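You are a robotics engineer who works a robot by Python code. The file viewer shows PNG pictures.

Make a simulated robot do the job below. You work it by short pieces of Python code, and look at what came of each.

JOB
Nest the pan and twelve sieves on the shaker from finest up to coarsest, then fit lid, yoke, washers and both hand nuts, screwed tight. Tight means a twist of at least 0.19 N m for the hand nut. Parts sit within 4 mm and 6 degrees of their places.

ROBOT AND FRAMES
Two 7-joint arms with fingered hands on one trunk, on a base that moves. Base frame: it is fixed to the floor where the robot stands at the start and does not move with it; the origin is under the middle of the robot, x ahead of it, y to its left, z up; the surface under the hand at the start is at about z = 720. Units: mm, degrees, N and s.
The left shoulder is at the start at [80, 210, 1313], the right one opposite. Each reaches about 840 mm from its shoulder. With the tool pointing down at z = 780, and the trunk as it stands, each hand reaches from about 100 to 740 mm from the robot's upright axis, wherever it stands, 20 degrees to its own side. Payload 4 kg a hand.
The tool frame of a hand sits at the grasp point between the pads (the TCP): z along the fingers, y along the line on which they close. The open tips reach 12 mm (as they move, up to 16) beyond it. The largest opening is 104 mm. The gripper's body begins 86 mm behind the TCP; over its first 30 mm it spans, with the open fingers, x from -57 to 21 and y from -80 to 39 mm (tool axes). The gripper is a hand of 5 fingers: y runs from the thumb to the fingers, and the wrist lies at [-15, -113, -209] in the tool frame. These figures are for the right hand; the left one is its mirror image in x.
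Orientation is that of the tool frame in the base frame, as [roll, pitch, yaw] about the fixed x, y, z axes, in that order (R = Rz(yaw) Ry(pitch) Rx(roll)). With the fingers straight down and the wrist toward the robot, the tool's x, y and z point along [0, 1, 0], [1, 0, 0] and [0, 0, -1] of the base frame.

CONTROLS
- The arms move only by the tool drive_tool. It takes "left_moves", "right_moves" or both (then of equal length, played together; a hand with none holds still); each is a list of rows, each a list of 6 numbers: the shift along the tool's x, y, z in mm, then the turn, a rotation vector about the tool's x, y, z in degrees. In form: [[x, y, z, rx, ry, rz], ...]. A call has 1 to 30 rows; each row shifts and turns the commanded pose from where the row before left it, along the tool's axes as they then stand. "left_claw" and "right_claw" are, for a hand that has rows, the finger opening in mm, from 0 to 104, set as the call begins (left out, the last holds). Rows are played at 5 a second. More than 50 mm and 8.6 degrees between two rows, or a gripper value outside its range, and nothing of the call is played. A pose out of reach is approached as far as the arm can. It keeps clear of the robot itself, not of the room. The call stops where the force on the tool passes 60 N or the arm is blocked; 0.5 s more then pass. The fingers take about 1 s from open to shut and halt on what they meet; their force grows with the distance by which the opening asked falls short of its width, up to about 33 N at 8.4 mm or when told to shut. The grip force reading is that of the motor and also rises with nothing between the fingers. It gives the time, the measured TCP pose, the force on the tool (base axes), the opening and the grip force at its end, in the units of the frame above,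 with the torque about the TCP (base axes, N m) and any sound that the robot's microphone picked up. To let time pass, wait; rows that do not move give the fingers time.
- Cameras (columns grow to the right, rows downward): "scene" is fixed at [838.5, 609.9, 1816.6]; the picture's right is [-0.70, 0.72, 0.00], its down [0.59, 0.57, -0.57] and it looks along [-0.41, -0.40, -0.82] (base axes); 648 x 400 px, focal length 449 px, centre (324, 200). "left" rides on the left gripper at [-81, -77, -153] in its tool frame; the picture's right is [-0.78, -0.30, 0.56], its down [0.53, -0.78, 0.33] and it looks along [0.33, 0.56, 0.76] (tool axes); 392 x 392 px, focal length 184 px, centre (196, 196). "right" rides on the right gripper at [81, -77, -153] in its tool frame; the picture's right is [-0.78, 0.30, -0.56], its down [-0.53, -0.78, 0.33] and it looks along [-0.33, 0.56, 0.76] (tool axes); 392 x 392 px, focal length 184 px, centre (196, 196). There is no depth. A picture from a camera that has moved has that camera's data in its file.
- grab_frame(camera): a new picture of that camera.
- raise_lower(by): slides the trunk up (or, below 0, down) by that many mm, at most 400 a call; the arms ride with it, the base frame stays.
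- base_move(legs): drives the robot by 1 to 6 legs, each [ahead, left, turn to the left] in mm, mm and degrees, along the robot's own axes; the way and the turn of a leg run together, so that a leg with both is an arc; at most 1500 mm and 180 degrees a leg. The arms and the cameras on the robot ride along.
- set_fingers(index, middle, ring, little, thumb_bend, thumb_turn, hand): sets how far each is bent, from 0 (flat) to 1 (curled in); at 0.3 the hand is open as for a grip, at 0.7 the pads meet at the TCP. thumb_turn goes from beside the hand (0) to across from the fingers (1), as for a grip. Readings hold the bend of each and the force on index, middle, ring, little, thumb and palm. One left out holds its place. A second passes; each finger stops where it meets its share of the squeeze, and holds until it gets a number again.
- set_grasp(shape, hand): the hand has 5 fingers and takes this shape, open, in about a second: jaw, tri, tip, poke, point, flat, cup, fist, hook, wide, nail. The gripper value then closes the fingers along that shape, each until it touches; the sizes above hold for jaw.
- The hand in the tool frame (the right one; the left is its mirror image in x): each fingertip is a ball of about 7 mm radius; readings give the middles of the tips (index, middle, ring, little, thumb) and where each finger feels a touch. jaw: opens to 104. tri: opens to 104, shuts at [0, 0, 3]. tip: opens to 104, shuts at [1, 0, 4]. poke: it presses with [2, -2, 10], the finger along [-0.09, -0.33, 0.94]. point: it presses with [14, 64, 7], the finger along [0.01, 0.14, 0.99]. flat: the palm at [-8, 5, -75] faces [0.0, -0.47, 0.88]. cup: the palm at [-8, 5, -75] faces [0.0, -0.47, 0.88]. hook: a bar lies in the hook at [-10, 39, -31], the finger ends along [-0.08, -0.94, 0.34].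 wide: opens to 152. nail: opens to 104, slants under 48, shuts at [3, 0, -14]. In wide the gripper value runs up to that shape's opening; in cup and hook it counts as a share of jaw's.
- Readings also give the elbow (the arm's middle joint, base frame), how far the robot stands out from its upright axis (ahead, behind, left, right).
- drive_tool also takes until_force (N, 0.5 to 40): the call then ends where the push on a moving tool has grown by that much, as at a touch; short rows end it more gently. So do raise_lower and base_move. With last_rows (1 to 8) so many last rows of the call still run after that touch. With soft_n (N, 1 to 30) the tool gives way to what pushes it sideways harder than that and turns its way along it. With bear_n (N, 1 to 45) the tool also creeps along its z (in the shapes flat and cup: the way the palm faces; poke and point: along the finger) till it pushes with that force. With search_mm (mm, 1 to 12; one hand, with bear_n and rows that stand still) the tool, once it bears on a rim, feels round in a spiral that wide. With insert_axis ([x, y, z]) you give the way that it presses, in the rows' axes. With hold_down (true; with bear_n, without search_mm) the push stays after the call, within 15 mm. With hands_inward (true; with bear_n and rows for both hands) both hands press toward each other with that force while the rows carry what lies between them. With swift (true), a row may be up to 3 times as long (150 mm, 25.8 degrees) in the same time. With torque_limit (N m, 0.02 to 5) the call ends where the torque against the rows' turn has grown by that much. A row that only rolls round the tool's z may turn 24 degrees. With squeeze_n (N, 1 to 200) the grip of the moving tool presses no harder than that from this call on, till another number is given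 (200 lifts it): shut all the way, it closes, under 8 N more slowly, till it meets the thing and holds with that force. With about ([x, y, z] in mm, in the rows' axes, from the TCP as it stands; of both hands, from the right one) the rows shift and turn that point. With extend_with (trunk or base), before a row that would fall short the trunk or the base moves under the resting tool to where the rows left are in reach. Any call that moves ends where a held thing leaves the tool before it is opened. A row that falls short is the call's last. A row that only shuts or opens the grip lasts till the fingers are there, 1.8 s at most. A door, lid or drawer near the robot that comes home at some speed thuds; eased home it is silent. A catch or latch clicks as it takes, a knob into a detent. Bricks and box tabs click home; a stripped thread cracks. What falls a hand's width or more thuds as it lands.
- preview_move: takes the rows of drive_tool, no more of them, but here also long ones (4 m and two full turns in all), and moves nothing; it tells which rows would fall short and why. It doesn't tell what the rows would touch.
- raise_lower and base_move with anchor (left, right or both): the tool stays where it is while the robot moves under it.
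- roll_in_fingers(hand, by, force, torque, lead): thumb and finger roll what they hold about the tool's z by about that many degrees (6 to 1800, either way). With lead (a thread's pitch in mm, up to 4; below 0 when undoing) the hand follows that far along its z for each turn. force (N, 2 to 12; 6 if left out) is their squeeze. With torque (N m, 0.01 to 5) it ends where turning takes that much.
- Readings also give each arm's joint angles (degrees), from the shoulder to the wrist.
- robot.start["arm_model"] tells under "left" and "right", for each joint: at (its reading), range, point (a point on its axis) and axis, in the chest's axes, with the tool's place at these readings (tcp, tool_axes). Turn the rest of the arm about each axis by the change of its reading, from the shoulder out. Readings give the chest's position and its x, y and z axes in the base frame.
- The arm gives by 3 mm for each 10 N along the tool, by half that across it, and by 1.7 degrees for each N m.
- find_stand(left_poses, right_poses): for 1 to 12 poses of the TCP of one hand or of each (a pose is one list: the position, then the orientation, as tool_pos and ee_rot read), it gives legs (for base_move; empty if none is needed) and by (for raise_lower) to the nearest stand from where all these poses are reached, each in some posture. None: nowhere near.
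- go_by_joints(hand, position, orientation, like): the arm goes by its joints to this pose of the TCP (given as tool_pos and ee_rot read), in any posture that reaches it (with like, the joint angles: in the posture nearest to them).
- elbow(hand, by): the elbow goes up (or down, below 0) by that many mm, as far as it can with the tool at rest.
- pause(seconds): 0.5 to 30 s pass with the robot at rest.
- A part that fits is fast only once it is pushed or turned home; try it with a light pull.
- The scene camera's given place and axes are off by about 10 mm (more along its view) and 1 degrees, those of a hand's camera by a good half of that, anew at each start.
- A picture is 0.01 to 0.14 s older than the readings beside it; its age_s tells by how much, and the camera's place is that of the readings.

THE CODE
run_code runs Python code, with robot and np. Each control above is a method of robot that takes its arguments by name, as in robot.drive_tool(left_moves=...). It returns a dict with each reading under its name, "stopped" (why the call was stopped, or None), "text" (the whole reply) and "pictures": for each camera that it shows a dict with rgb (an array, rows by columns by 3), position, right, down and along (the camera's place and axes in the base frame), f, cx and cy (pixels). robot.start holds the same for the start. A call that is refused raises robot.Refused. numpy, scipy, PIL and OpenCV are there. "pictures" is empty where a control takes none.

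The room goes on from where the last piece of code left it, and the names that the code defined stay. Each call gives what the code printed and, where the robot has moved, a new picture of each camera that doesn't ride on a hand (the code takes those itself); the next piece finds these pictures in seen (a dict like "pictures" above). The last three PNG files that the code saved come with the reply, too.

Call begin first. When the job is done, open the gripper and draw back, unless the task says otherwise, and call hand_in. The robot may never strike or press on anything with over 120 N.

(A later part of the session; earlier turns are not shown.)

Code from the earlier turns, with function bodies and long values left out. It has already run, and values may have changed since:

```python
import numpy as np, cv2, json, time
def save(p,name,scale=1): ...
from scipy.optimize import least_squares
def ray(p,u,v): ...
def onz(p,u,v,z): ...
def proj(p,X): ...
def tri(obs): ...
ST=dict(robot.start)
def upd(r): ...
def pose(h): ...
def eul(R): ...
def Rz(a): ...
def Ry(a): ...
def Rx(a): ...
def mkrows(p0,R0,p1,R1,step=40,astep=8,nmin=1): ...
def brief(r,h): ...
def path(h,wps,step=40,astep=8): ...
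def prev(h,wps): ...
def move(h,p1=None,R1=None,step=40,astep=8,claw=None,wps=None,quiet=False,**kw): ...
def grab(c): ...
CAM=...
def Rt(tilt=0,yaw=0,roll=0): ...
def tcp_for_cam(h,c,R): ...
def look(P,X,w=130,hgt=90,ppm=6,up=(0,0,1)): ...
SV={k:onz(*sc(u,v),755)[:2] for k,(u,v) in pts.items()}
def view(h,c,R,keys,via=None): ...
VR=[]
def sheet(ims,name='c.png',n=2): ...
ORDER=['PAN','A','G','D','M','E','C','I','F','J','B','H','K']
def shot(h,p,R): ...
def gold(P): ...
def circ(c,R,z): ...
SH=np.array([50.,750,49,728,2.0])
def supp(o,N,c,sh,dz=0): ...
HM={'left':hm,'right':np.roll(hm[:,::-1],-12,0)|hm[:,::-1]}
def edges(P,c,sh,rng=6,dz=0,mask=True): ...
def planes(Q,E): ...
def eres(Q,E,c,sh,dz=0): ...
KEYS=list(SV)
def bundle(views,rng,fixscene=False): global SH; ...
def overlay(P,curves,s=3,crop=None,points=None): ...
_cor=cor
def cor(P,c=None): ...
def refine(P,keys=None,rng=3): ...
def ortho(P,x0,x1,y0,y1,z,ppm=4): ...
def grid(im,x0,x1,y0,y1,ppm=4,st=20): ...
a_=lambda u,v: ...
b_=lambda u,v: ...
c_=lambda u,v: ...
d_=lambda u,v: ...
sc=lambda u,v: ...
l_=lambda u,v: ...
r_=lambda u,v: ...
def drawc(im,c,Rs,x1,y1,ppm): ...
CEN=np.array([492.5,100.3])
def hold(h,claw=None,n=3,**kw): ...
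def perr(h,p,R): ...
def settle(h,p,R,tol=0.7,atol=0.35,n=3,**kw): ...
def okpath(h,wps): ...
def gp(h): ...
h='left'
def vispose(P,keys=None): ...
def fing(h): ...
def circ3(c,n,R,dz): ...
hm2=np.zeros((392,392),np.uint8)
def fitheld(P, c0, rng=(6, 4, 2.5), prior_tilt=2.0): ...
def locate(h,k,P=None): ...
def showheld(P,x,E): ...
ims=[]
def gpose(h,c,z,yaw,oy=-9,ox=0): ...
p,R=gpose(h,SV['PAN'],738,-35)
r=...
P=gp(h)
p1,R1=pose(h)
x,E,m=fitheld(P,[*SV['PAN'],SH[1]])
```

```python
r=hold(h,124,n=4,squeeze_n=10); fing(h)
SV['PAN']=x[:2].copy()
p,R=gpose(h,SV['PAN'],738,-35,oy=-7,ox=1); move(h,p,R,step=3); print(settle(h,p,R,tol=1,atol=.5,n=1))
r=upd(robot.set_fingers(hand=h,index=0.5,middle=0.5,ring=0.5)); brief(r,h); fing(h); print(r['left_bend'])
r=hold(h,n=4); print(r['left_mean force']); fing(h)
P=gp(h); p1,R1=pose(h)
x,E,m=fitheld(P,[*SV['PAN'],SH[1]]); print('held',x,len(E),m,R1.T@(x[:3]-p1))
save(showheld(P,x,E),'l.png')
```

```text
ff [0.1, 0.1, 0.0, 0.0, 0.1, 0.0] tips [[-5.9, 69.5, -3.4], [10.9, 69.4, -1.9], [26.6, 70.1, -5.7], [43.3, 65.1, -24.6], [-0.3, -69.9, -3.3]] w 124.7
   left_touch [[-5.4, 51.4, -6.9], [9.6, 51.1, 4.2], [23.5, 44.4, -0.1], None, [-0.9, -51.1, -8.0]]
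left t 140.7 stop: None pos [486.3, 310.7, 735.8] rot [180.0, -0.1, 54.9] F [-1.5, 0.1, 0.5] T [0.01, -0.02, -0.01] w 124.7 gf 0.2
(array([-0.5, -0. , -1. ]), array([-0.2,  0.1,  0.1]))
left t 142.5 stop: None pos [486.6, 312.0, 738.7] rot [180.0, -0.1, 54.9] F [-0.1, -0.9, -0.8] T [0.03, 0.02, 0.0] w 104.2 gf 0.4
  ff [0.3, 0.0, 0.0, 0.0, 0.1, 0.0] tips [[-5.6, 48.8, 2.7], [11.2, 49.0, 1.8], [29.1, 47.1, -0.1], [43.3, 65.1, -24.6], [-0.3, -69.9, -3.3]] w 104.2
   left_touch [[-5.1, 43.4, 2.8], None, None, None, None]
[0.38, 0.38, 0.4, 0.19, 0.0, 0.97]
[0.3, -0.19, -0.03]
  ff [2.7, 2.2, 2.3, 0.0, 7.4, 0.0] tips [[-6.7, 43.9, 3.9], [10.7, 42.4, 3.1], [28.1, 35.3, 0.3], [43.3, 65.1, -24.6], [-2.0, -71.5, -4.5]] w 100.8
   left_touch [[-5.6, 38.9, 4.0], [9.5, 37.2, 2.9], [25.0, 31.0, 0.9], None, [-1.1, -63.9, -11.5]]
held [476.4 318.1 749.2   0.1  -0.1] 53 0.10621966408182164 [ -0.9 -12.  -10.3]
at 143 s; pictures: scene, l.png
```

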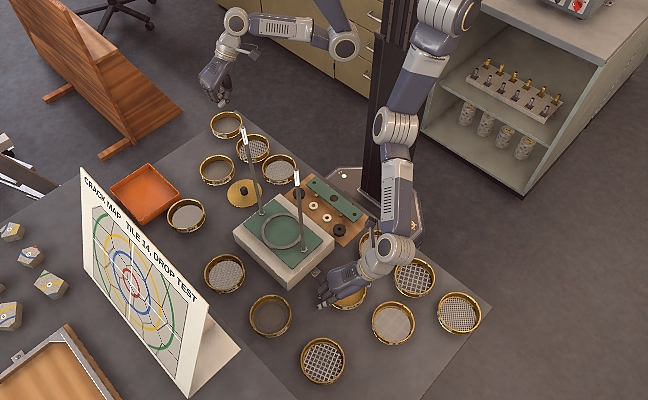

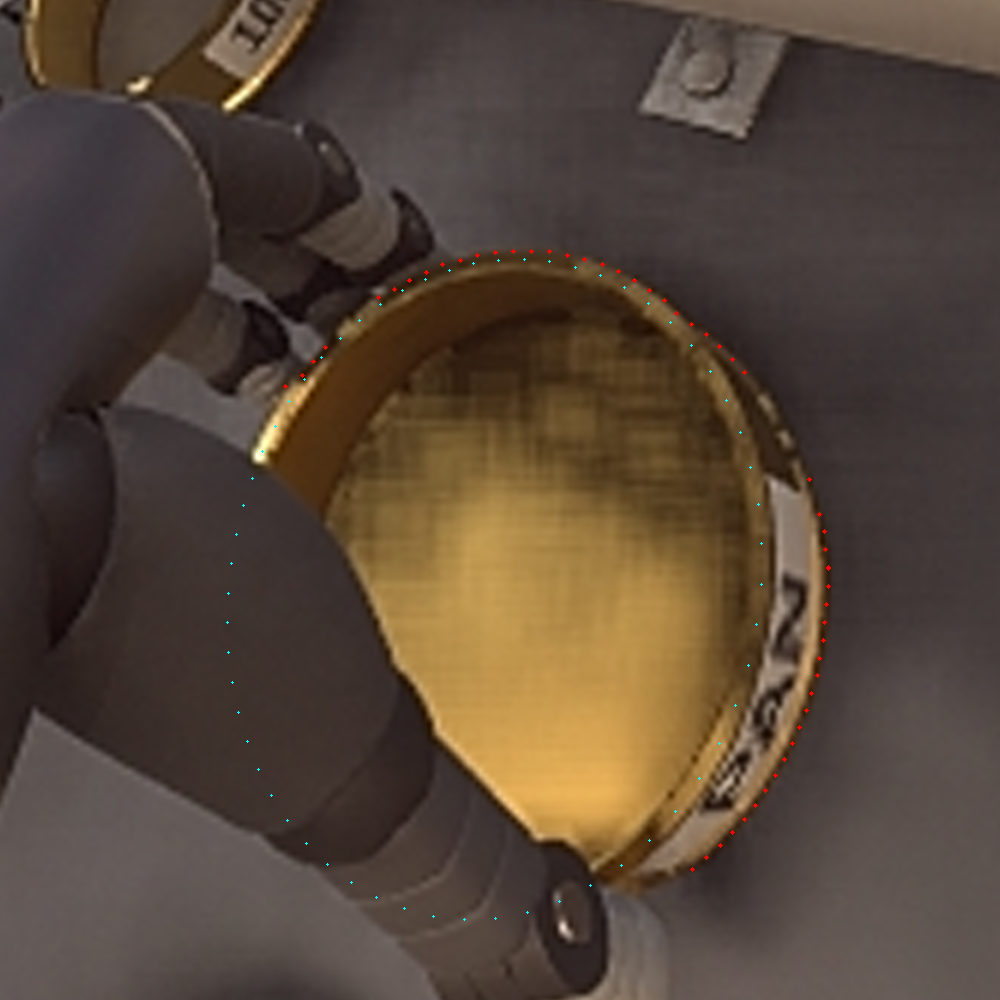

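```python
for i in range(6):
    r=upd(robot.drive_tool(left_moves=[[0,0,-1.5,0,0,0]]+[[0]*6]*3)); print(r['stopped'],r['left_tool_pos'],r['left_mean force']); fing(h)
    if r['stopped']: break
P=gp(h); p1,R1=pose(h)
x,E,m=fitheld(P,p1+R1@[-1,-12,-10]); print('lifted',x,len(E),m,R1.T@(x[:3]-p1))
save(showheld(P,x,E),'l.png')
```

```text
None [485.3, 313.4, 742.1] [-0.15, 0.14, -1.45]
  ff [2.8, 1.6, 3.8, 0.1, 8.2, 0.0] tips [[-6.7, 43.9, 3.9], [11.0, 43.5, 4.4], [26.7, 35.1, 0.1], [43.3, 65.1, -24.6], [-1.0, -71.1, -3.3]] w 100.8
   left_touch [[-5.3, 39.0, 4.2], [9.7, 36.8, 2.7], [24.6, 31.3, -0.5], None, [-0.6, -64.2, -10.1]]
None [488.3, 314.1, 742.0] [-0.04, 0.06, -1.61]
  ff [2.8, 1.5, 3.8, 0.0, 8.2, 0.0] tips [[-6.7, 43.9, 3.9], [11.0, 43.5, 4.4], [26.7, 35.1, 0.1], [43.3, 65.1, -24.6], [-1.0, -71.1, -3.3]] w 100.8
   left_touch [[-5.9, 38.1, 3.9], [10.1, 37.0, 2.7], [24.2, 31.3, -0.5], None, [-0.9, -64.5, -10.3]]
None [488.8, 314.0, 743.7] [-0.14, 0.26, -1.47]
  ff [2.8, 1.6, 3.8, 0.0, 8.2, 0.1] tips [[-6.7, 43.9, 3.9], [11.0, 43.5, 4.4], [26.7, 35.1, 0.1], [43.3, 65.1, -24.6], [-1.0, -71.1, -3.3]] w 100.8
   left_touch [[-5.8, 38.8, 3.8], [10.0, 36.3, 3.2], [25.2, 31.2, 0.5], None, [-1.1, -64.6, -10.3]]
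None [488.6, 314.9, 744.6] [-0.03, 0.16, -1.41]
  ff [2.7, 1.6, 3.8, 0.0, 8.1, 0.1] tips [[-6.7, 43.9, 3.9], [11.0, 43.5, 4.4], [26.7, 35.1, 0.1], [43.3, 65.1, -24.6], [-1.0, -71.1, -3.3]] w 100.8
   left_touch [[-6.4, 38.9, 4.5], [9.8, 37.0, 2.7], [24.6, 30.8, -0.2], None, [-1.2, -63.8, -10.1]]
None [486.6, 313.1, 747.6] [-0.08, -0.36, -1.93]
  ff [2.9, 1.6, 3.8, 0.0, 8.1, 0.1] tips [[-6.7, 43.9, 3.9], [11.0, 43.5, 4.4], [26.7, 35.1, 0.1], [43.3, 65.1, -24.6], [-1.0, -71.1, -3.3]] w 100.8
   left_touch [[-6.2, 38.8, 3.7], [9.8, 37.0, 3.2], [25.5, 30.9, 0.0], None, [-1.0, -64.6, -10.2]]
None [487.1, 312.8, 749.7] [0.22, 0.18, -1.26]
  ff [2.8, 1.5, 3.8, 0.1, 8.2, 0.0] tips [[-6.7, 43.9, 3.9], [11.0, 43.5, 4.4], [26.7, 35.1, 0.1], [43.3, 65.1, -24.6], [-1.0, -71.1, -3.3]] w 100.8
   left_touch [[-6.2, 38.6, 4.5], [10.2, 36.9, 3.1], [24.6, 30.8, 0.1], None, [0.1, -63.7, -10.2]]
lifted [476.1 319.4 757.4  -0.1  -0.1] 55 0.10132831146204686 [ -0.9 -12.8  -7.7]
at 150 s; pictures: scene, l.png
```

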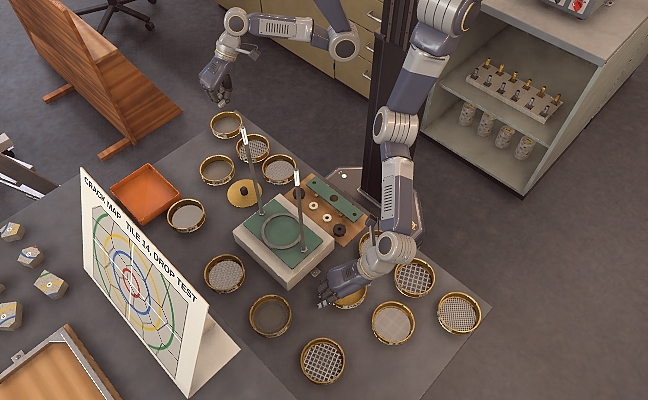

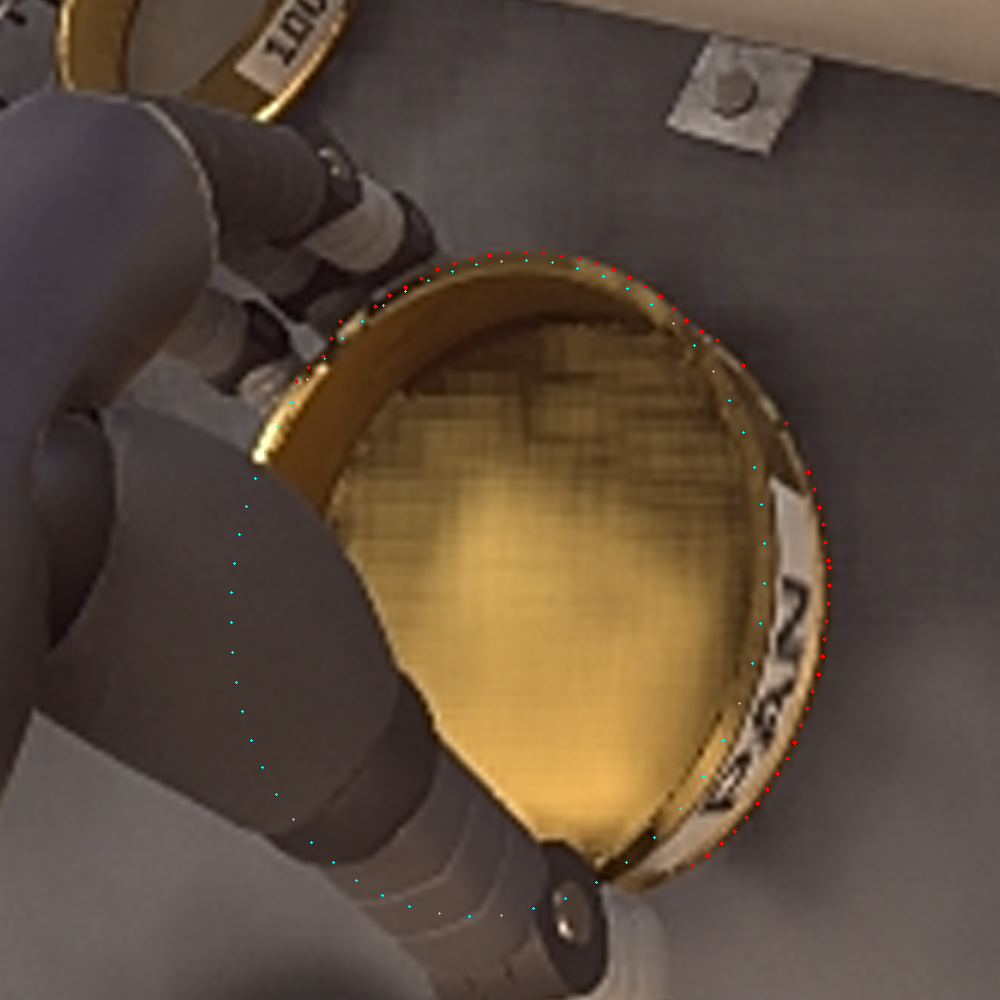

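```python
r=upd(robot.drive_tool(left_moves=[[0,0,-12,0,0,0],[0,0,12,0,0,0],[0,0,-12,0,0,0],[0,0,0,0,0,0],[0,0,0,0,0,0]])); brief(r,h); fing(h)
P=gp(h); p1,R1=pose(h)
x,E,m=fitheld(P,p1+R1@[-1,-12,-10]); OFF=R1.T@(x[:3]-p1); print('lifted',x,len(E),m,OFF)
OFF=np.array([-0.9,-12.5,-9.3])
def cp(c,zt,yaw): # tool pose that puts the held sieve's top bead centre at c,zt
    R=Rt(0,yaw); return np.array([c[0],c[1],zt])-R@OFF,R
wps=[cp(x[:2],860,-35),cp([365,290],860,-25),cp([360,100],860,-10)]
print(okpath(h,wps+[cp(CEN,860,-10),cp(CEN,825,-10)]))
```

```text
left t 150.6 stop: None pos [485.7, 311.9, 762.4] rot [180.0, -0.1, 54.9] F [0.0, -0.1, -1.1] T [-0.04, -0.01, -0.01] w 100.8 gf 8.0
  ff [2.8, 1.6, 3.7, 0.0, 8.2, 0.0] tips [[-6.7, 43.9, 3.9], [11.0, 43.5, 4.4], [26.7, 35.1, 0.1], [43.3, 65.1, -24.6], [-1.0, -71.1, -3.3]] w 100.8
   left_touch [[-6.1, 39.0, 3.9], [10.1, 36.9, 2.8], [25.2, 30.9, 0.2], None, [-0.8, -64.4, -10.4]]
lifted [474.9 319.1 769.   -0.3  -0. ] 61 0.1337633030269319 [ -0.3 -13.   -6.6]
True
at 151 s; pictures: scene
```

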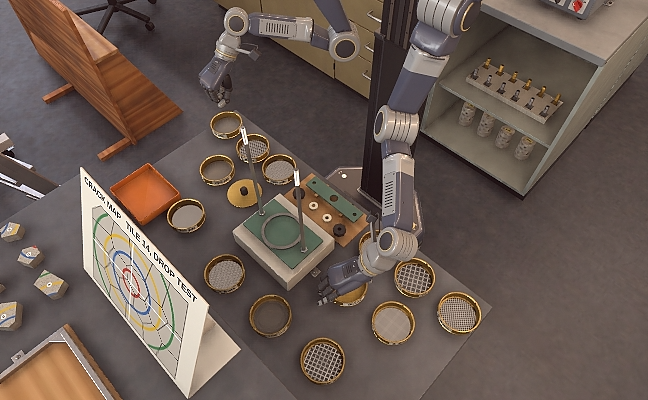

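```python
def gp(h,wait=0.7):
    if wait: upd(robot.pause(seconds=wait))
    P=grab(h);P['cam']=h;P['tool']=pose(h);return P
r=move(h,wps=wps,step=22,astep=5); fing(h)
for i in range(3):
    P=gp(h); p1,R1=pose(h)
    x,E,m=fitheld(P,p1+R1@OFF); print('lifted',p1,x,len(E),m,R1.T@(x[:3]-p1),R1.T@(P['position']-p1))
save(overlay(P,[circ3(x[:3],[x[3],x[4],57.3],50.6,1.5)[::2],circ(CEN,48,802.5),circ(CEN,56,802.5)]),'l.png')
print(ST['left_elbow'])
```

```text
left t 155.6 stop: None pos [376.3, 99.6, 850.5] rot [180.0, 0.0, 79.9] F [-0.4, -0.6, -1.3] T [0.0, -0.03, 0.02] w 100.7 gf 8.5
  ff [2.8, 1.6, 3.8, 0.1, 8.0, 0.1] tips [[-6.7, 43.9, 3.9], [11.0, 43.5, 4.4], [26.7, 35.1, 0.1], [43.3, 65.1, -24.6], [-1.0, -71.1, -3.3]] w 100.7
   left_touch [[-6.5, 38.4, 4.5], [9.1, 37.3, 3.9], [24.9, 31.4, -0.8], None, [-1.8, -64.0, -10.0]]
lifted [376.2  99.7 850.5] [372.5 106.7 847.    5.   12.6] 49 0.5068903912169906 [ 6.3 -4.8  3.5] [ -82.7  -76.7 -152.2]
lifted [376.2  99.7 850.6] [372.4 106.4 847.5   6.1  12.9] 49 0.44256688623494495 [ 6.  -4.9  3. ] [ -83.   -76.6 -152. ]
lifted [376.2  99.7 850.6] [369.9 102.2 856.2   0.4 -15.4] 38 0.3151677727636283 [ 1.3 -6.6 -5.6] [ -83.   -76.6 -152. ]
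[-12.6, 247.5, 1029.3]
at 158 s; pictures: scene, l.png
```

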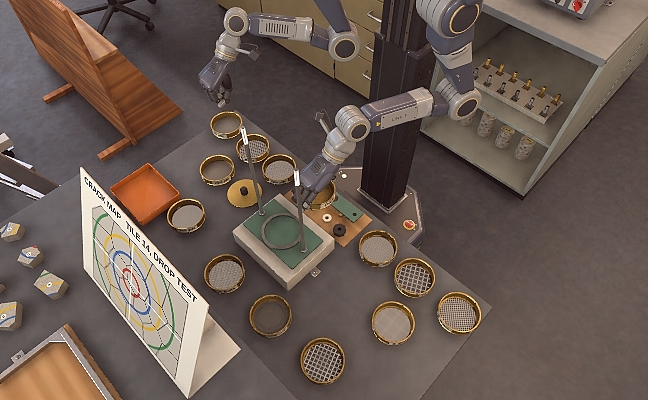

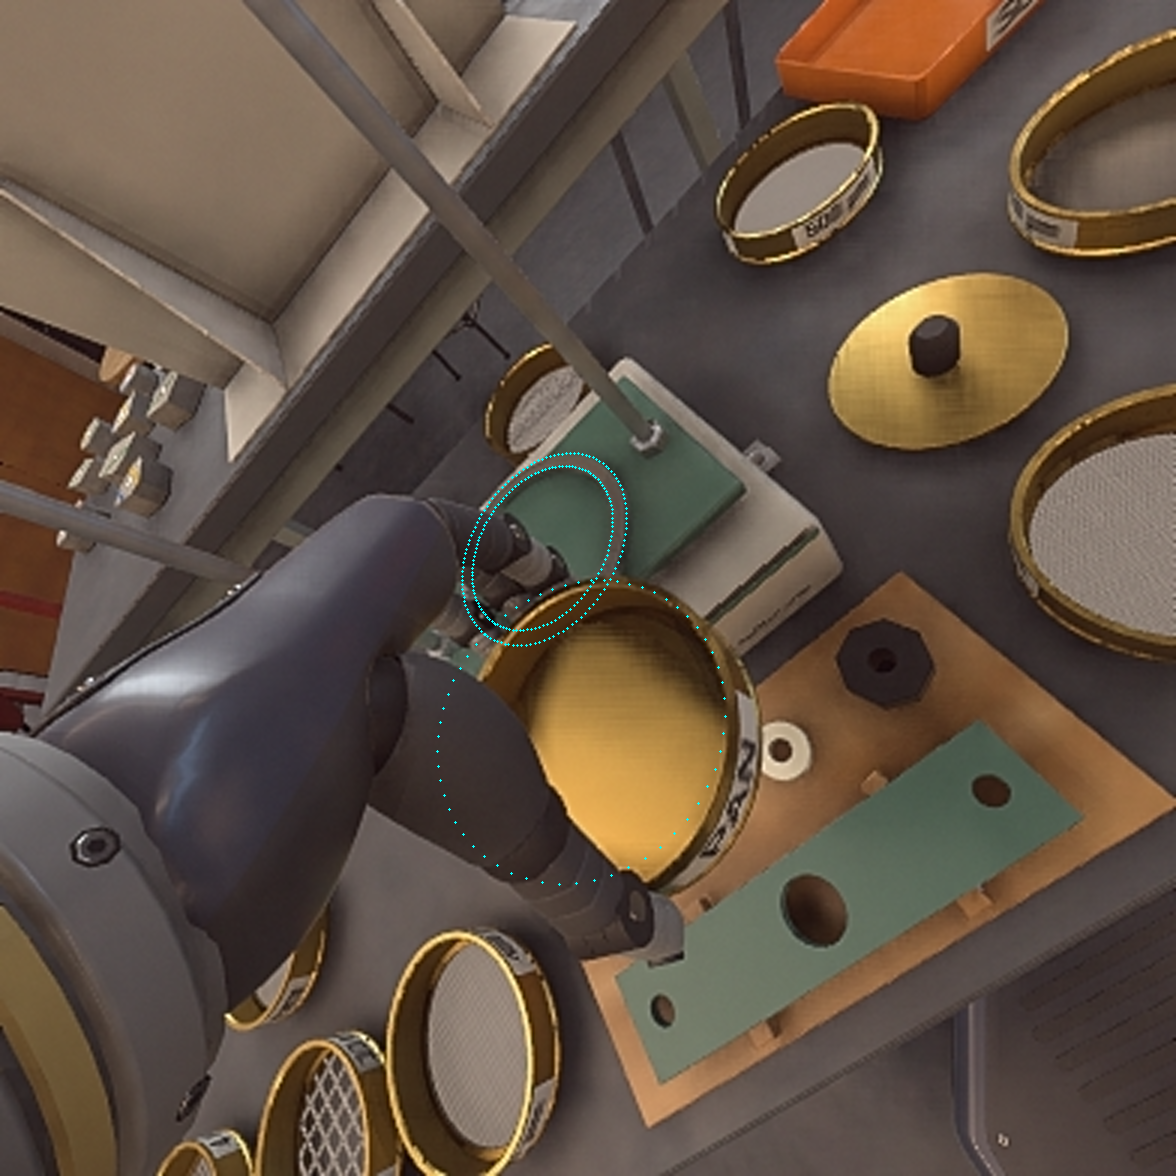

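```python
CAM['left']['p']=np.array([-81.3,-76.7,-152.8]); CAM['right']['p']=np.array([81,-76.7,-153.])
def toolcam(P,refined=False):
    c=CAM[P['cam']]; Bt=np.stack([c[k] for k in('right','down','along')],1); U,_,Vt=np.linalg.svd(Bt); Bt=U@Vt
    B=np.stack([P[k] for k in('right','down','along')],1); U,_,Vt=np.linalg.svd(B); B=U@Vt
    R=B@Bt.T; p=P['position']-R@c['p']
    if refined and 'adj' in P:
        Q0=_cor(P);Q=cor(P); D=np.stack([Q[k] for k in('right','down','along')],1)@np.stack([Q0[k] for k in('right','down','along')],1).T
        p,R=Q['position']+D@(p-Q0['position']),D@R
    return p,R
KEYS.remove('PAN')
r=move(h,*cp(CEN,855,-10),step=18,until_force=4); 
r=move(h,*cp(CEN,840,-10),step=6,until_force=3); fing(h)
P=gp(h); refine(P); p1,R1=toolcam(P,True); print(pose(h)[0],toolcam(P)[0],p1,'target',cp(CEN,840,-10)[0])
x,E,m=fitheld(P,p1+R1@OFF); print('held',x,len(E),m,R1.T@(x[:3]-p1))
save(overlay(P,[circ3(x[:3],[x[3],x[4],57.3],50.6,1.5)[::2],circ(CEN,48,802.5),circ(CEN,56,802.5)],s=5)[700:1700,600:1600],'l.png')
```

```text
left t 163.3 stop: None pos [501.5, 98.5, 845.2] rot [-179.9, -0.1, 80.4] F [-0.3, -0.5, -0.8] T [0.0, -0.02, -0.01] w 100.7 gf 8.1
left t 164.5 stop: None pos [505.5, 99.0, 829.1] rot [179.9, 0.3, 79.9] F [-0.1, 0.1, -1.4] T [0.01, -0.02, -0.01] w 100.7 gf 8.1
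  ff [2.8, 1.5, 3.8, 0.1, 7.8, 0.0] tips [[-6.7, 43.9, 3.9], [11.0, 43.5, 4.4], [26.7, 35.1, 0.1], [43.3, 65.1, -24.6], [-1.0, -71.1, -3.3]] w 100.7
   left_touch [[-6.2, 38.3, 3.3], [9.6, 37.2, 2.8], [25.2, 31.1, 0.4], None, [-0.8, -63.7, -9.8]]
[505.5  98.9 829.2] [506.1  97.3 831.4] [505.3  98.1 830.8] target [505.   99.  830.7]
held [491.5 100.5 838.7  -0.1  -1.1] 40 0.22125749584688442 [ -0.1 -13.9  -8. ]
at 165 s; pictures: scene, l.png
```

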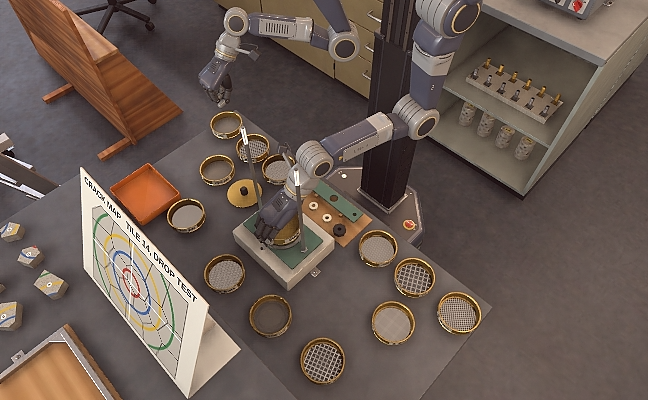

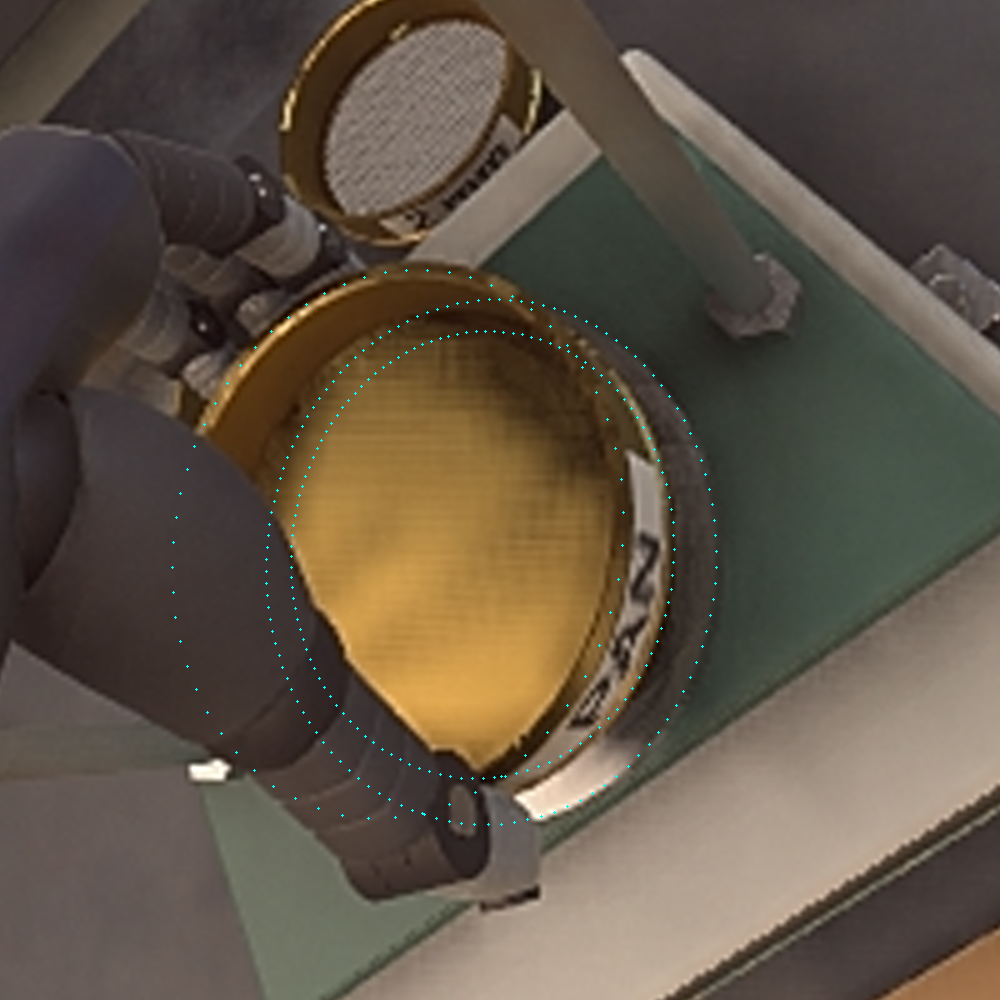

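```python
def rel(h,d,n=1,still=0,**kw):
    p,R=pose(h); v=R.T@np.array(d,float)/n
    return upd(robot.drive_tool(**{h+'_moves':[[float(a) for a in v]+[0,0,0]]*n+[[0]*6]*still},**kw))
rel(h,[0.7,0,0])
for i in range(12):
    r=rel(h,[0,0,-1.5],still=3); print(r['stopped'],r['left_tool_pos'],r['left_mean force'],r['left_torque'],r['left_finger forces'])
    if r['stopped'] or r['left_mean force'][2]>1.2: break
fing(h)
P=gp(h); refine(P); p1,R1=toolcam(P,True)
x,E,m=fitheld(P,p1+R1@OFF); print('held',x,len(E),m,R1.T@(x[:3]-p1))
save(overlay(P,[circ3(x[:3],[x[3],x[4],57.3],50.6,1.5)[::2],circ(CEN,56,802.5)],s=5)[700:1700,600:1600],'l.png')
```

```text
None [506.9, 99.9, 829.1] [0.05, 0.12, -1.73] [0.01, -0.01, -0.01] [2.8, 1.5, 3.7, 0.1, 7.9, 0.0]
None [505.1, 99.8, 825.1] [-0.09, -0.02, -1.14] [0.0, -0.05, -0.02] [2.9, 1.7, 3.8, 0.0, 7.8, 0.0]
None [507.0, 99.9, 825.8] [0.17, 0.12, -1.38] [0.01, -0.01, -0.01] [2.8, 1.6, 3.8, 0.0, 7.8, 0.1]
None [506.9, 100.8, 824.2] [-0.06, 0.3, -1.13] [0.02, -0.01, -0.04] [2.8, 1.5, 3.9, 0.1, 7.8, 0.0]
None [507.4, 99.2, 823.2] [-0.1, 0.03, -1.6] [0.0, -0.04, 0.01] [2.8, 1.5, 3.8, 0.0, 7.8, 0.1]
None [507.1, 99.3, 820.5] [-0.29, -0.1, -1.24] [-0.02, -0.03, 0.02] [2.9, 1.5, 3.6, 0.1, 8.3, 0.1]
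None [506.3, 99.9, 820.5] [-2.56, -0.84, 0.91] [0.02, -0.04, 0.0] [2.5, 1.4, 3.4, 0.0, 9.7, 0.1]
None [506.4, 98.0, 818.6] [-2.09, -0.12, 0.91] [0.02, -0.03, 0.03] [2.4, 1.4, 3.6, 0.0, 10.2, 0.0]
None [506.5, 97.8, 818.1] [-3.45, 0.02, 3.11] [0.02, -0.1, 0.02] [2.3, 1.4, 3.6, 0.0, 11.0, 0.0]
  ff [2.3, 1.4, 3.6, 0.0, 11.0, 0.0] tips [[-7.5, 43.1, 4.3], [10.9, 42.4, 3.3], [26.7, 35.1, 0.1], [43.3, 65.1, -24.6], [-2.9, -71.8, -4.0]] w 100.3
   left_touch [[-5.3, 38.5, 4.4], [9.0, 36.5, 2.7], [25.4, 30.1, 0.2], None, [-2.2, -64.8, -10.6]]
held [502.3 100.3 823.3   0.7 -18.3] 49 0.5730627148567135 [ 0.7 -5.9 -4.6]
at 174 s; pictures: scene, l.png
```

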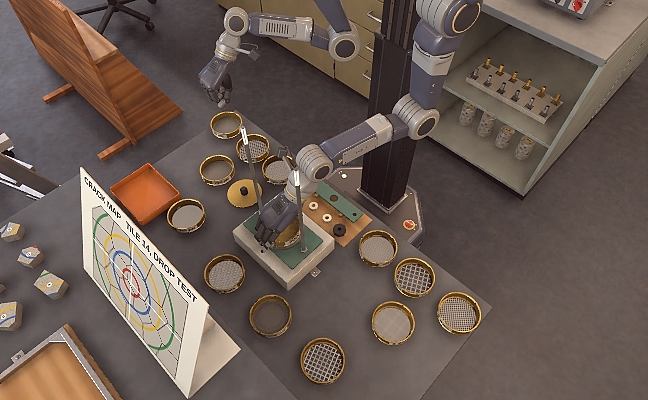

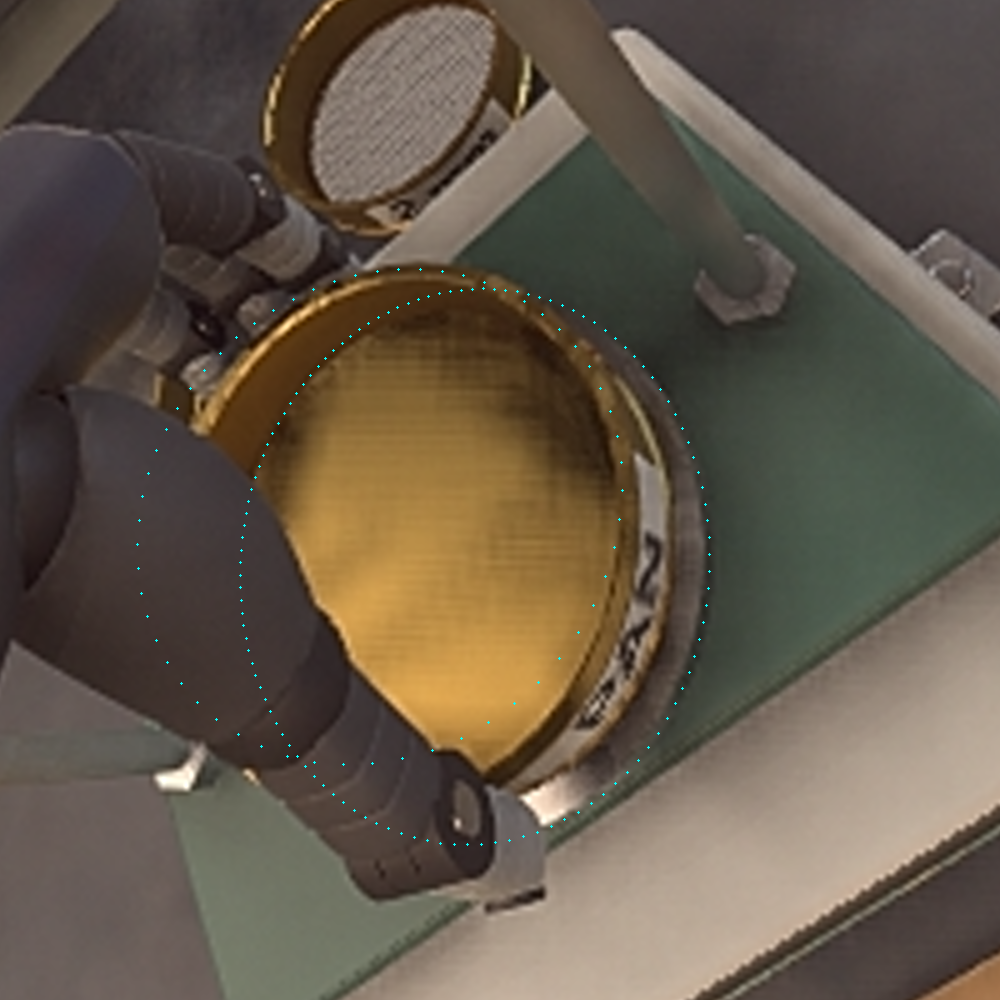

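```python
def seat(h,fz=2.5,n=12,dz=1.0,k=0.45,F=None,maxdown=16,verbose=True):
    F=np.array(ST[h+'_mean force']) if F is None else F; down=0
    for i in range(n):
        lat=F[:2].copy(); nl=np.linalg.norm(lat)
        lat=lat*k if nl>0.6 else lat*0
        if np.linalg.norm(lat)>1.5: lat*=1.5/np.linalg.norm(lat)
        d=-dz if F[2]<fz else (0.5 if F[2]>2.2*fz else 0)
        if d==0 and nl<=0.9: break
        down-=d
        if down>maxdown: print('max down'); break
        r=rel(h,[lat[0],lat[1],d],still=4); F=np.array(r[h+'_mean force'])
        if verbose: print('  ',np.r_[lat,d],r[h+'_tool_pos'],F,r[h+'_torque'],r[h+'_finger forces'][:5])
        if r['stopped']: print(r['stopped']); break
    return F
seat(h,F=np.array([-3.45,0,3.1])); fing(h)
P=gp(h); refine(P); p1,R1=toolcam(P,True); print(p1,p1+R1@OFF)
save(overlay(P,[circ(CEN,50.6,827)[::2],circ(CEN,56,802.5)],s=5)[700:1700,600:1600],'l.png')
```

```text
[-1.5  0.   0. ] [506.7, 101.1, 815.1] [-0.7 -0.5 -1.2] [-0.03, 0.0, 0.0] [3.1, 1.7, 3.3, 0.0, 8.2]
   [-0.3 -0.2 -1. ] [506.2, 98.7, 816.1] [-0.5  0.3 -0.4] [0.0, 0.0, 0.02] [3.2, 1.7, 3.8, 0.0, 8.3]
   [-0.  0. -1.] [506.2, 98.7, 816.1] [0.3 0.5 0.3] [-0.03, -0.03, -0.01] [3.1, 1.8, 3.8, 0.0, 8.3]
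   [ 0.  0. -1.] [506.1, 98.6, 815.8] [0.5 0.6 2.7] [-0.03, 0.02, -0.01] [3.1, 1.8, 4.1, 0.0, 8.6]
  ff [3.1, 1.8, 4.1, 0.0, 8.6, 0.0] tips [[-7.5, 43.1, 4.3], [10.9, 42.4, 3.3], [26.7, 35.1, 0.1], [43.3, 65.1, -24.6], [-2.9, -71.8, -4.0]] w 100.5
   left_touch [[-5.7, 37.8, 3.7], [10.0, 37.2, 3.4], [25.6, 30.3, 0.7], None, [-0.9, -65.5, -9.6]]
[506.4  98.8 815.8] [493.9 100.2 825.1]
at 179 s; pictures: scene, l.png
```

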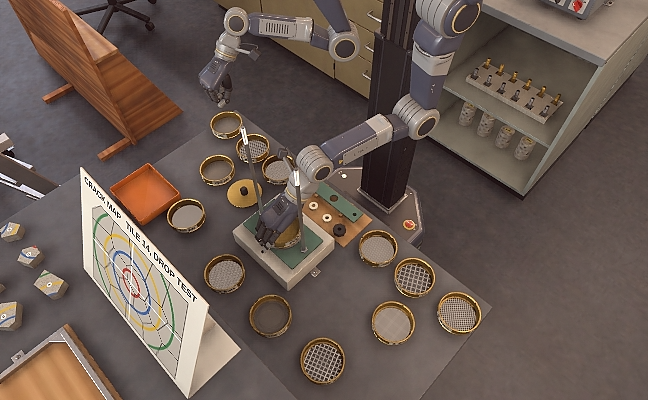

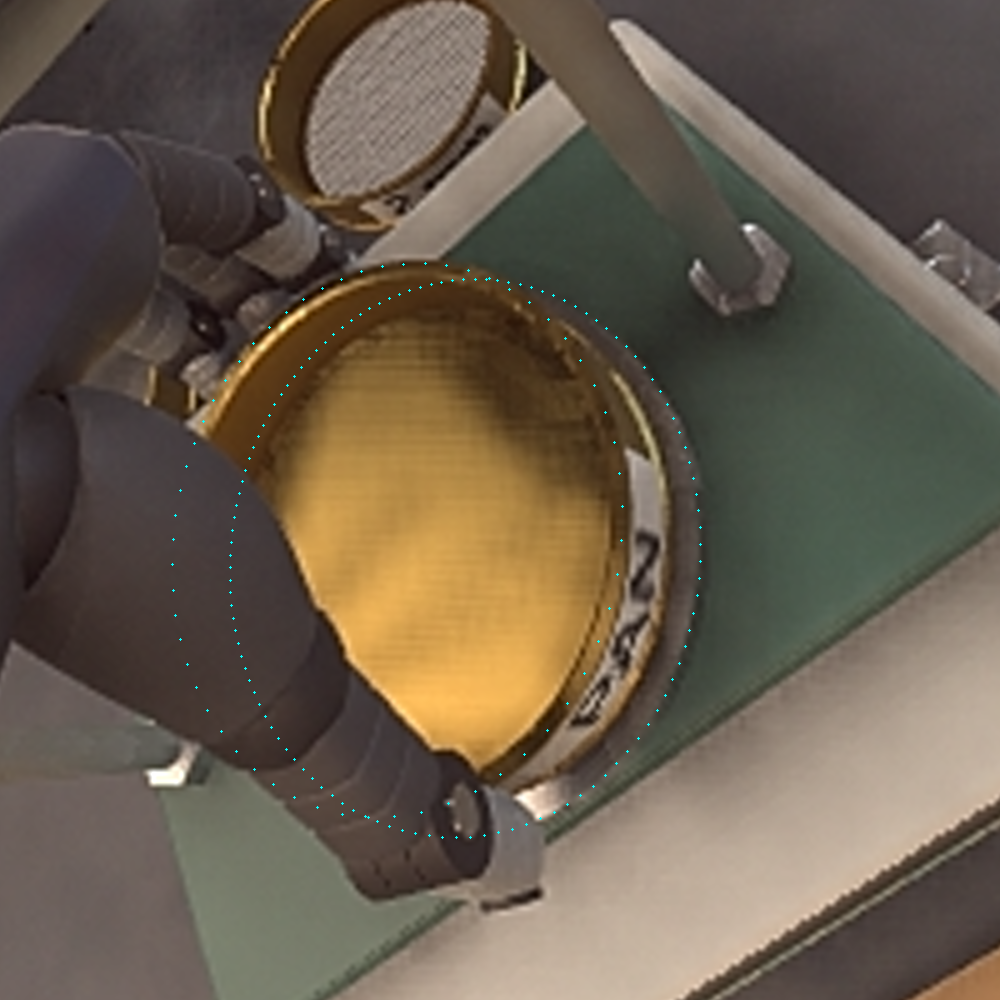

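```python
r=rel(h,[0,0,0.7],still=1)
r=upd(robot.set_fingers(hand=h,index=0.28,middle=0.28,ring=0.28)); brief(r,h); fing(h)
r=hold(h,135,n=4); brief(r,h); fing(h)
p1,R1=pose(h)
r=move(h,p1+[0,0,45],None,step=9,until_force=4)
r=move(h,[400,150,880],Rt(0,-15),step=25,until_force=6)
P=gp(h); refine(P)
x,E,m=fitheld(P,[*CEN,825]); print('pan',x,len(E),m)
save(overlay(P,[circ3(x[:3],[x[3],x[4],57.3],50.6,1.5)[::2],circ(CEN,56,802.5)[::2]],s=3),'l.png')
save(look(cor(P),[*CEN,815],w=160,hgt=120,ppm=6),'c.png')
```

```text
left t 181.2 stop: None pos [504.8, 100.2, 813.6] rot [180.0, 0.2, 80.0] F [-2.6, 0.3, 1.4] T [0.03, 0.05, 0.05] w 107.1 gf 1.5
  ff [0.0, 0.0, 0.0, 0.0, 3.2, 0.0] tips [[-7.1, 50.9, 4.4], [11.2, 59.6, 3.2], [28.2, 53.5, -0.6], [43.2, 63.5, -24.0], [-3.0, -71.9, -5.3]] w 107.1
   left_touch [None, None, None, None, [-0.4, -64.0, -10.7]]
left t 182.5 stop: None pos [505.8, 99.4, 813.1] rot [179.9, 0.2, 80.0] F [0.1, 0.0, 0.5] T [-0.02, 0.0, 0.01] w 135.5 gf 0.0
  ff [0.1, 0.0, 0.1, 0.0, 0.0, 0.0] tips [[-5.8, 72.3, -6.3], [11.5, 74.0, -6.2], [27.8, 75.2, -9.7], [43.8, 71.1, -29.8], [-0.6, -77.0, -8.1]] w 135.5
   left_touch [None, None, None, None, [-0.4, -64.0, -10.7]]
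left t 184.8 stop: None pos [503.4, 100.7, 859.5] rot [179.9, 0.2, 80.1] F [0.5, 0.2, -0.4] T [0.0, 0.02, -0.01] w 135.4 gf 0.2
left t 190.0 stop: None pos [402.2, 149.4, 878.2] rot [179.9, -0.3, 74.9] F [-0.3, 0.2, 0.4] T [-0.02, -0.01, -0.01] w 135.4 gf 0.1
pan [493.3 101.4 823.2  -0.7  -0.2] 56 0.1459228019290057
at 191 s; pictures: scene, l.png, c.png
```

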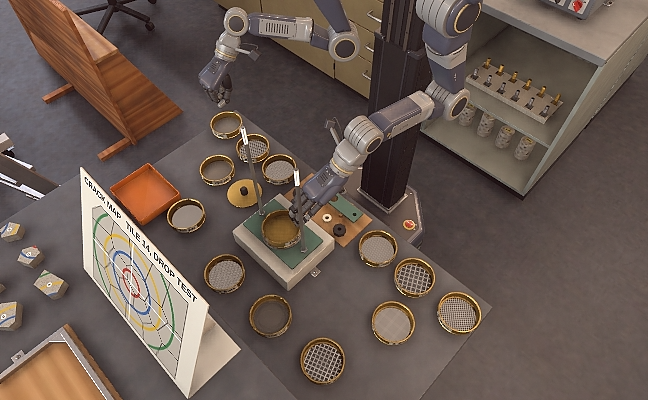

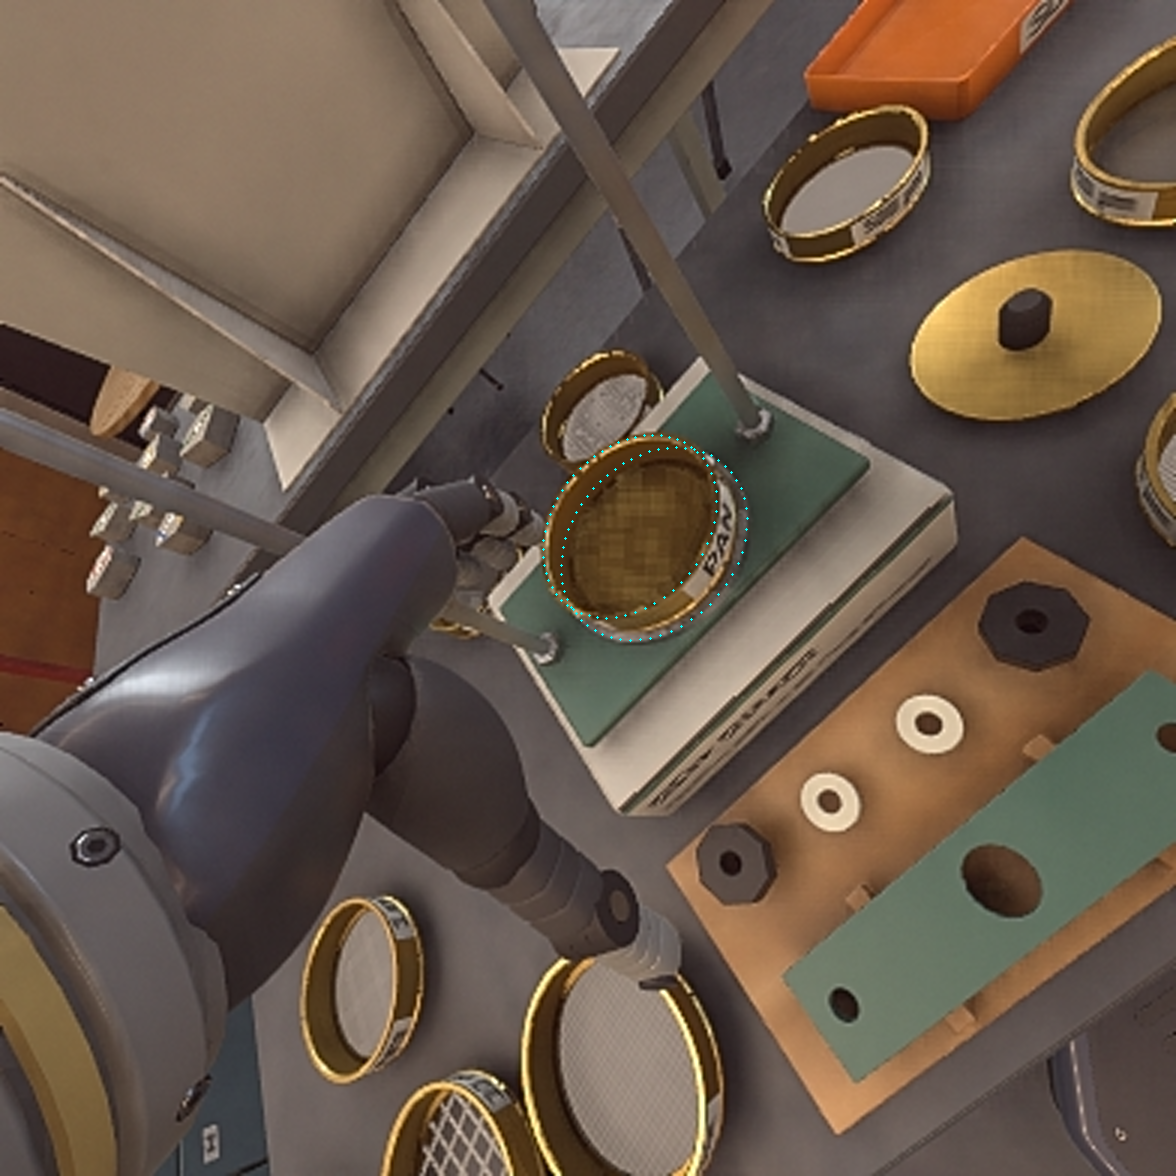

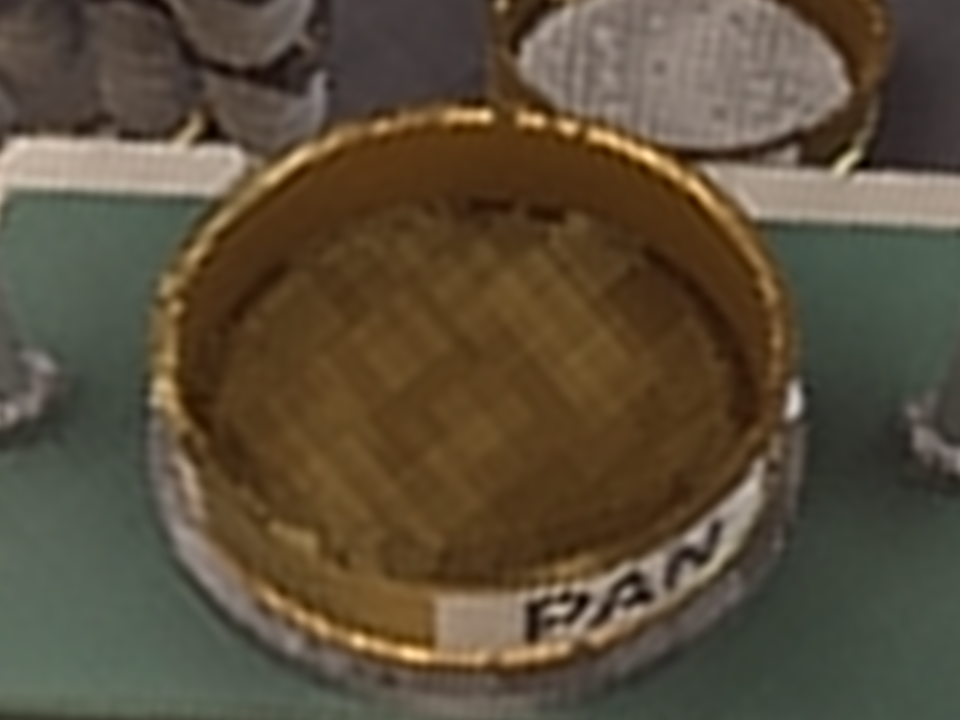

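```python
TOPZ=823.2; TOPC=np.array([493.,101.])
move('left',wps=[([360,200,890],Rt(0,-10)),([380,400,900],Rt(0,-10))],step=35)
LID=np.array([455.,-112.5])
def clear(h,k,yaw,left):
    s=-1 if h=='left' else 1
    D=[(0,-69,11),(0,-63,11)]+[(s*x,y,9) for x in(6,-11,-27) for y in(73,80)]
    R=Rt(0,yaw); m=1e9
    for x,y,r in D:
        q=SV[k]+(R@[x,y,0])[:2]
        for j in left:
            if j!=k: m=min(m,np.linalg.norm(q-SV[j])-52.6-r)
        m=min(m,np.linalg.norm(q-LID)-53-r)
        for x0,x1,y0,y1 in((400,570,-8,208),(545,720,-430,-225),(335,380,-10,208)):
            m=min(m,np.hypot(max(x0-q[0],0,q[0]-x1),max(y0-q[1],0,q[1]-y1))-r)
    return m
print('tray',[onz(*sc(u,v),750)[:2] for u,v in((120,415),(5,300))],onz(cor(VR[17]),965,1,750) if 0 else '',[onz(cor(VR[0]),u/3,v/3,750)[:2] for u,v in((517,378),(446,473),(645,483))])
HAND={k:('right' if SV[k][1]<100 else 'left') for k in ORDER}
for i,k in enumerate(ORDER[1:]):
    hh=HAND[k]; s=1 if hh=='right' else -1
    print(k,hh,[(s*y,int(clear(hh,k,s*y,ORDER[i+1:]))) for y in range(-45,91,15)])
```

```text
left t 192.8 stop: None pos [381.0, 398.9, 901.8] rot [-179.7, 0.2, 80.0] F [-1.7, -0.2, 0.7] T [0.01, -0.04, 0.02] w 135.4 gf 0.2
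tray [array([ 599.9, -236.8]), array([ 597.5, -392.4])]  [array([ 727.3, -244.1]), array([ 590.4, -238.6]), array([ 726.5, -403.7])]
A right [(-45, 45), (-30, 62), (-15, 79), (0, 76), (15, 61), (30, 51), (45, 31), (60, 13), (75, 2), (90, 0)]
G left [(45, 30), (30, 19), (15, 13), (0, 20), (-15, 36), (-30, 54), (-45, 60), (-60, 44), (-75, 34), (-90, 33)]
D right [(-45, 12), (-30, 1), (-15, -5), (0, -6), (15, -9), (30, -4), (45, 14), (60, 4), (75, -11), (90, -17)]
M left [(45, 0), (30, 20), (15, 40), (0, 60), (-15, 56), (-30, 38), (-45, 22), (-60, 10), (-75, -2), (-90, -7)]
E right [(-45, -9), (-30, -9), (-15, 1), (0, 20), (15, 28), (30, 11), (45, -2), (60, -11), (75, -11), (90, -11)]
C right [(-45, 0), (-30, -2), (-15, -13), (0, -14), (15, -18), (30, -8), (45, 9), (60, 8), (75, -2), (90, -7)]
I left [(45, 21), (30, 9), (15, 5), (0, 10), (-15, 23), (-30, 36), (-45, 36), (-60, 44), (-75, 57), (-90, 70)]
F right [(-45, 38), (-30, 27), (-15, 20), (0, 17), (15, 20), (30, 27), (45, 38), (60, 52), (75, 69), (90, 82)]
J left [(45, 39), (30, 57), (15, 74), (0, 89), (-15, 72), (-30, 53), (-45, 33), (-60, 14), (-75, 1), (-90, -1)]
B right [(-45, 112), (-30, 93), (-15, 73), (0, 54), (15, 37), (30, 28), (45, 27), (60, 22), (75, 28), (90, 43)]
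H left [(45, 137), (30, 149), (15, 165), (0, 183), (-15, 189), (-30, 196), (-45, 176), (-60, 156), (-75, 138), (-90, 125)]
K left [(45, 166), (30, 183), (15, 201), (0, 202), (-15, 181), (-30, 163), (-45, 147), (-60, 136), (-75, 129), (-90, 128)]
at 193 s; pictures: scene
```

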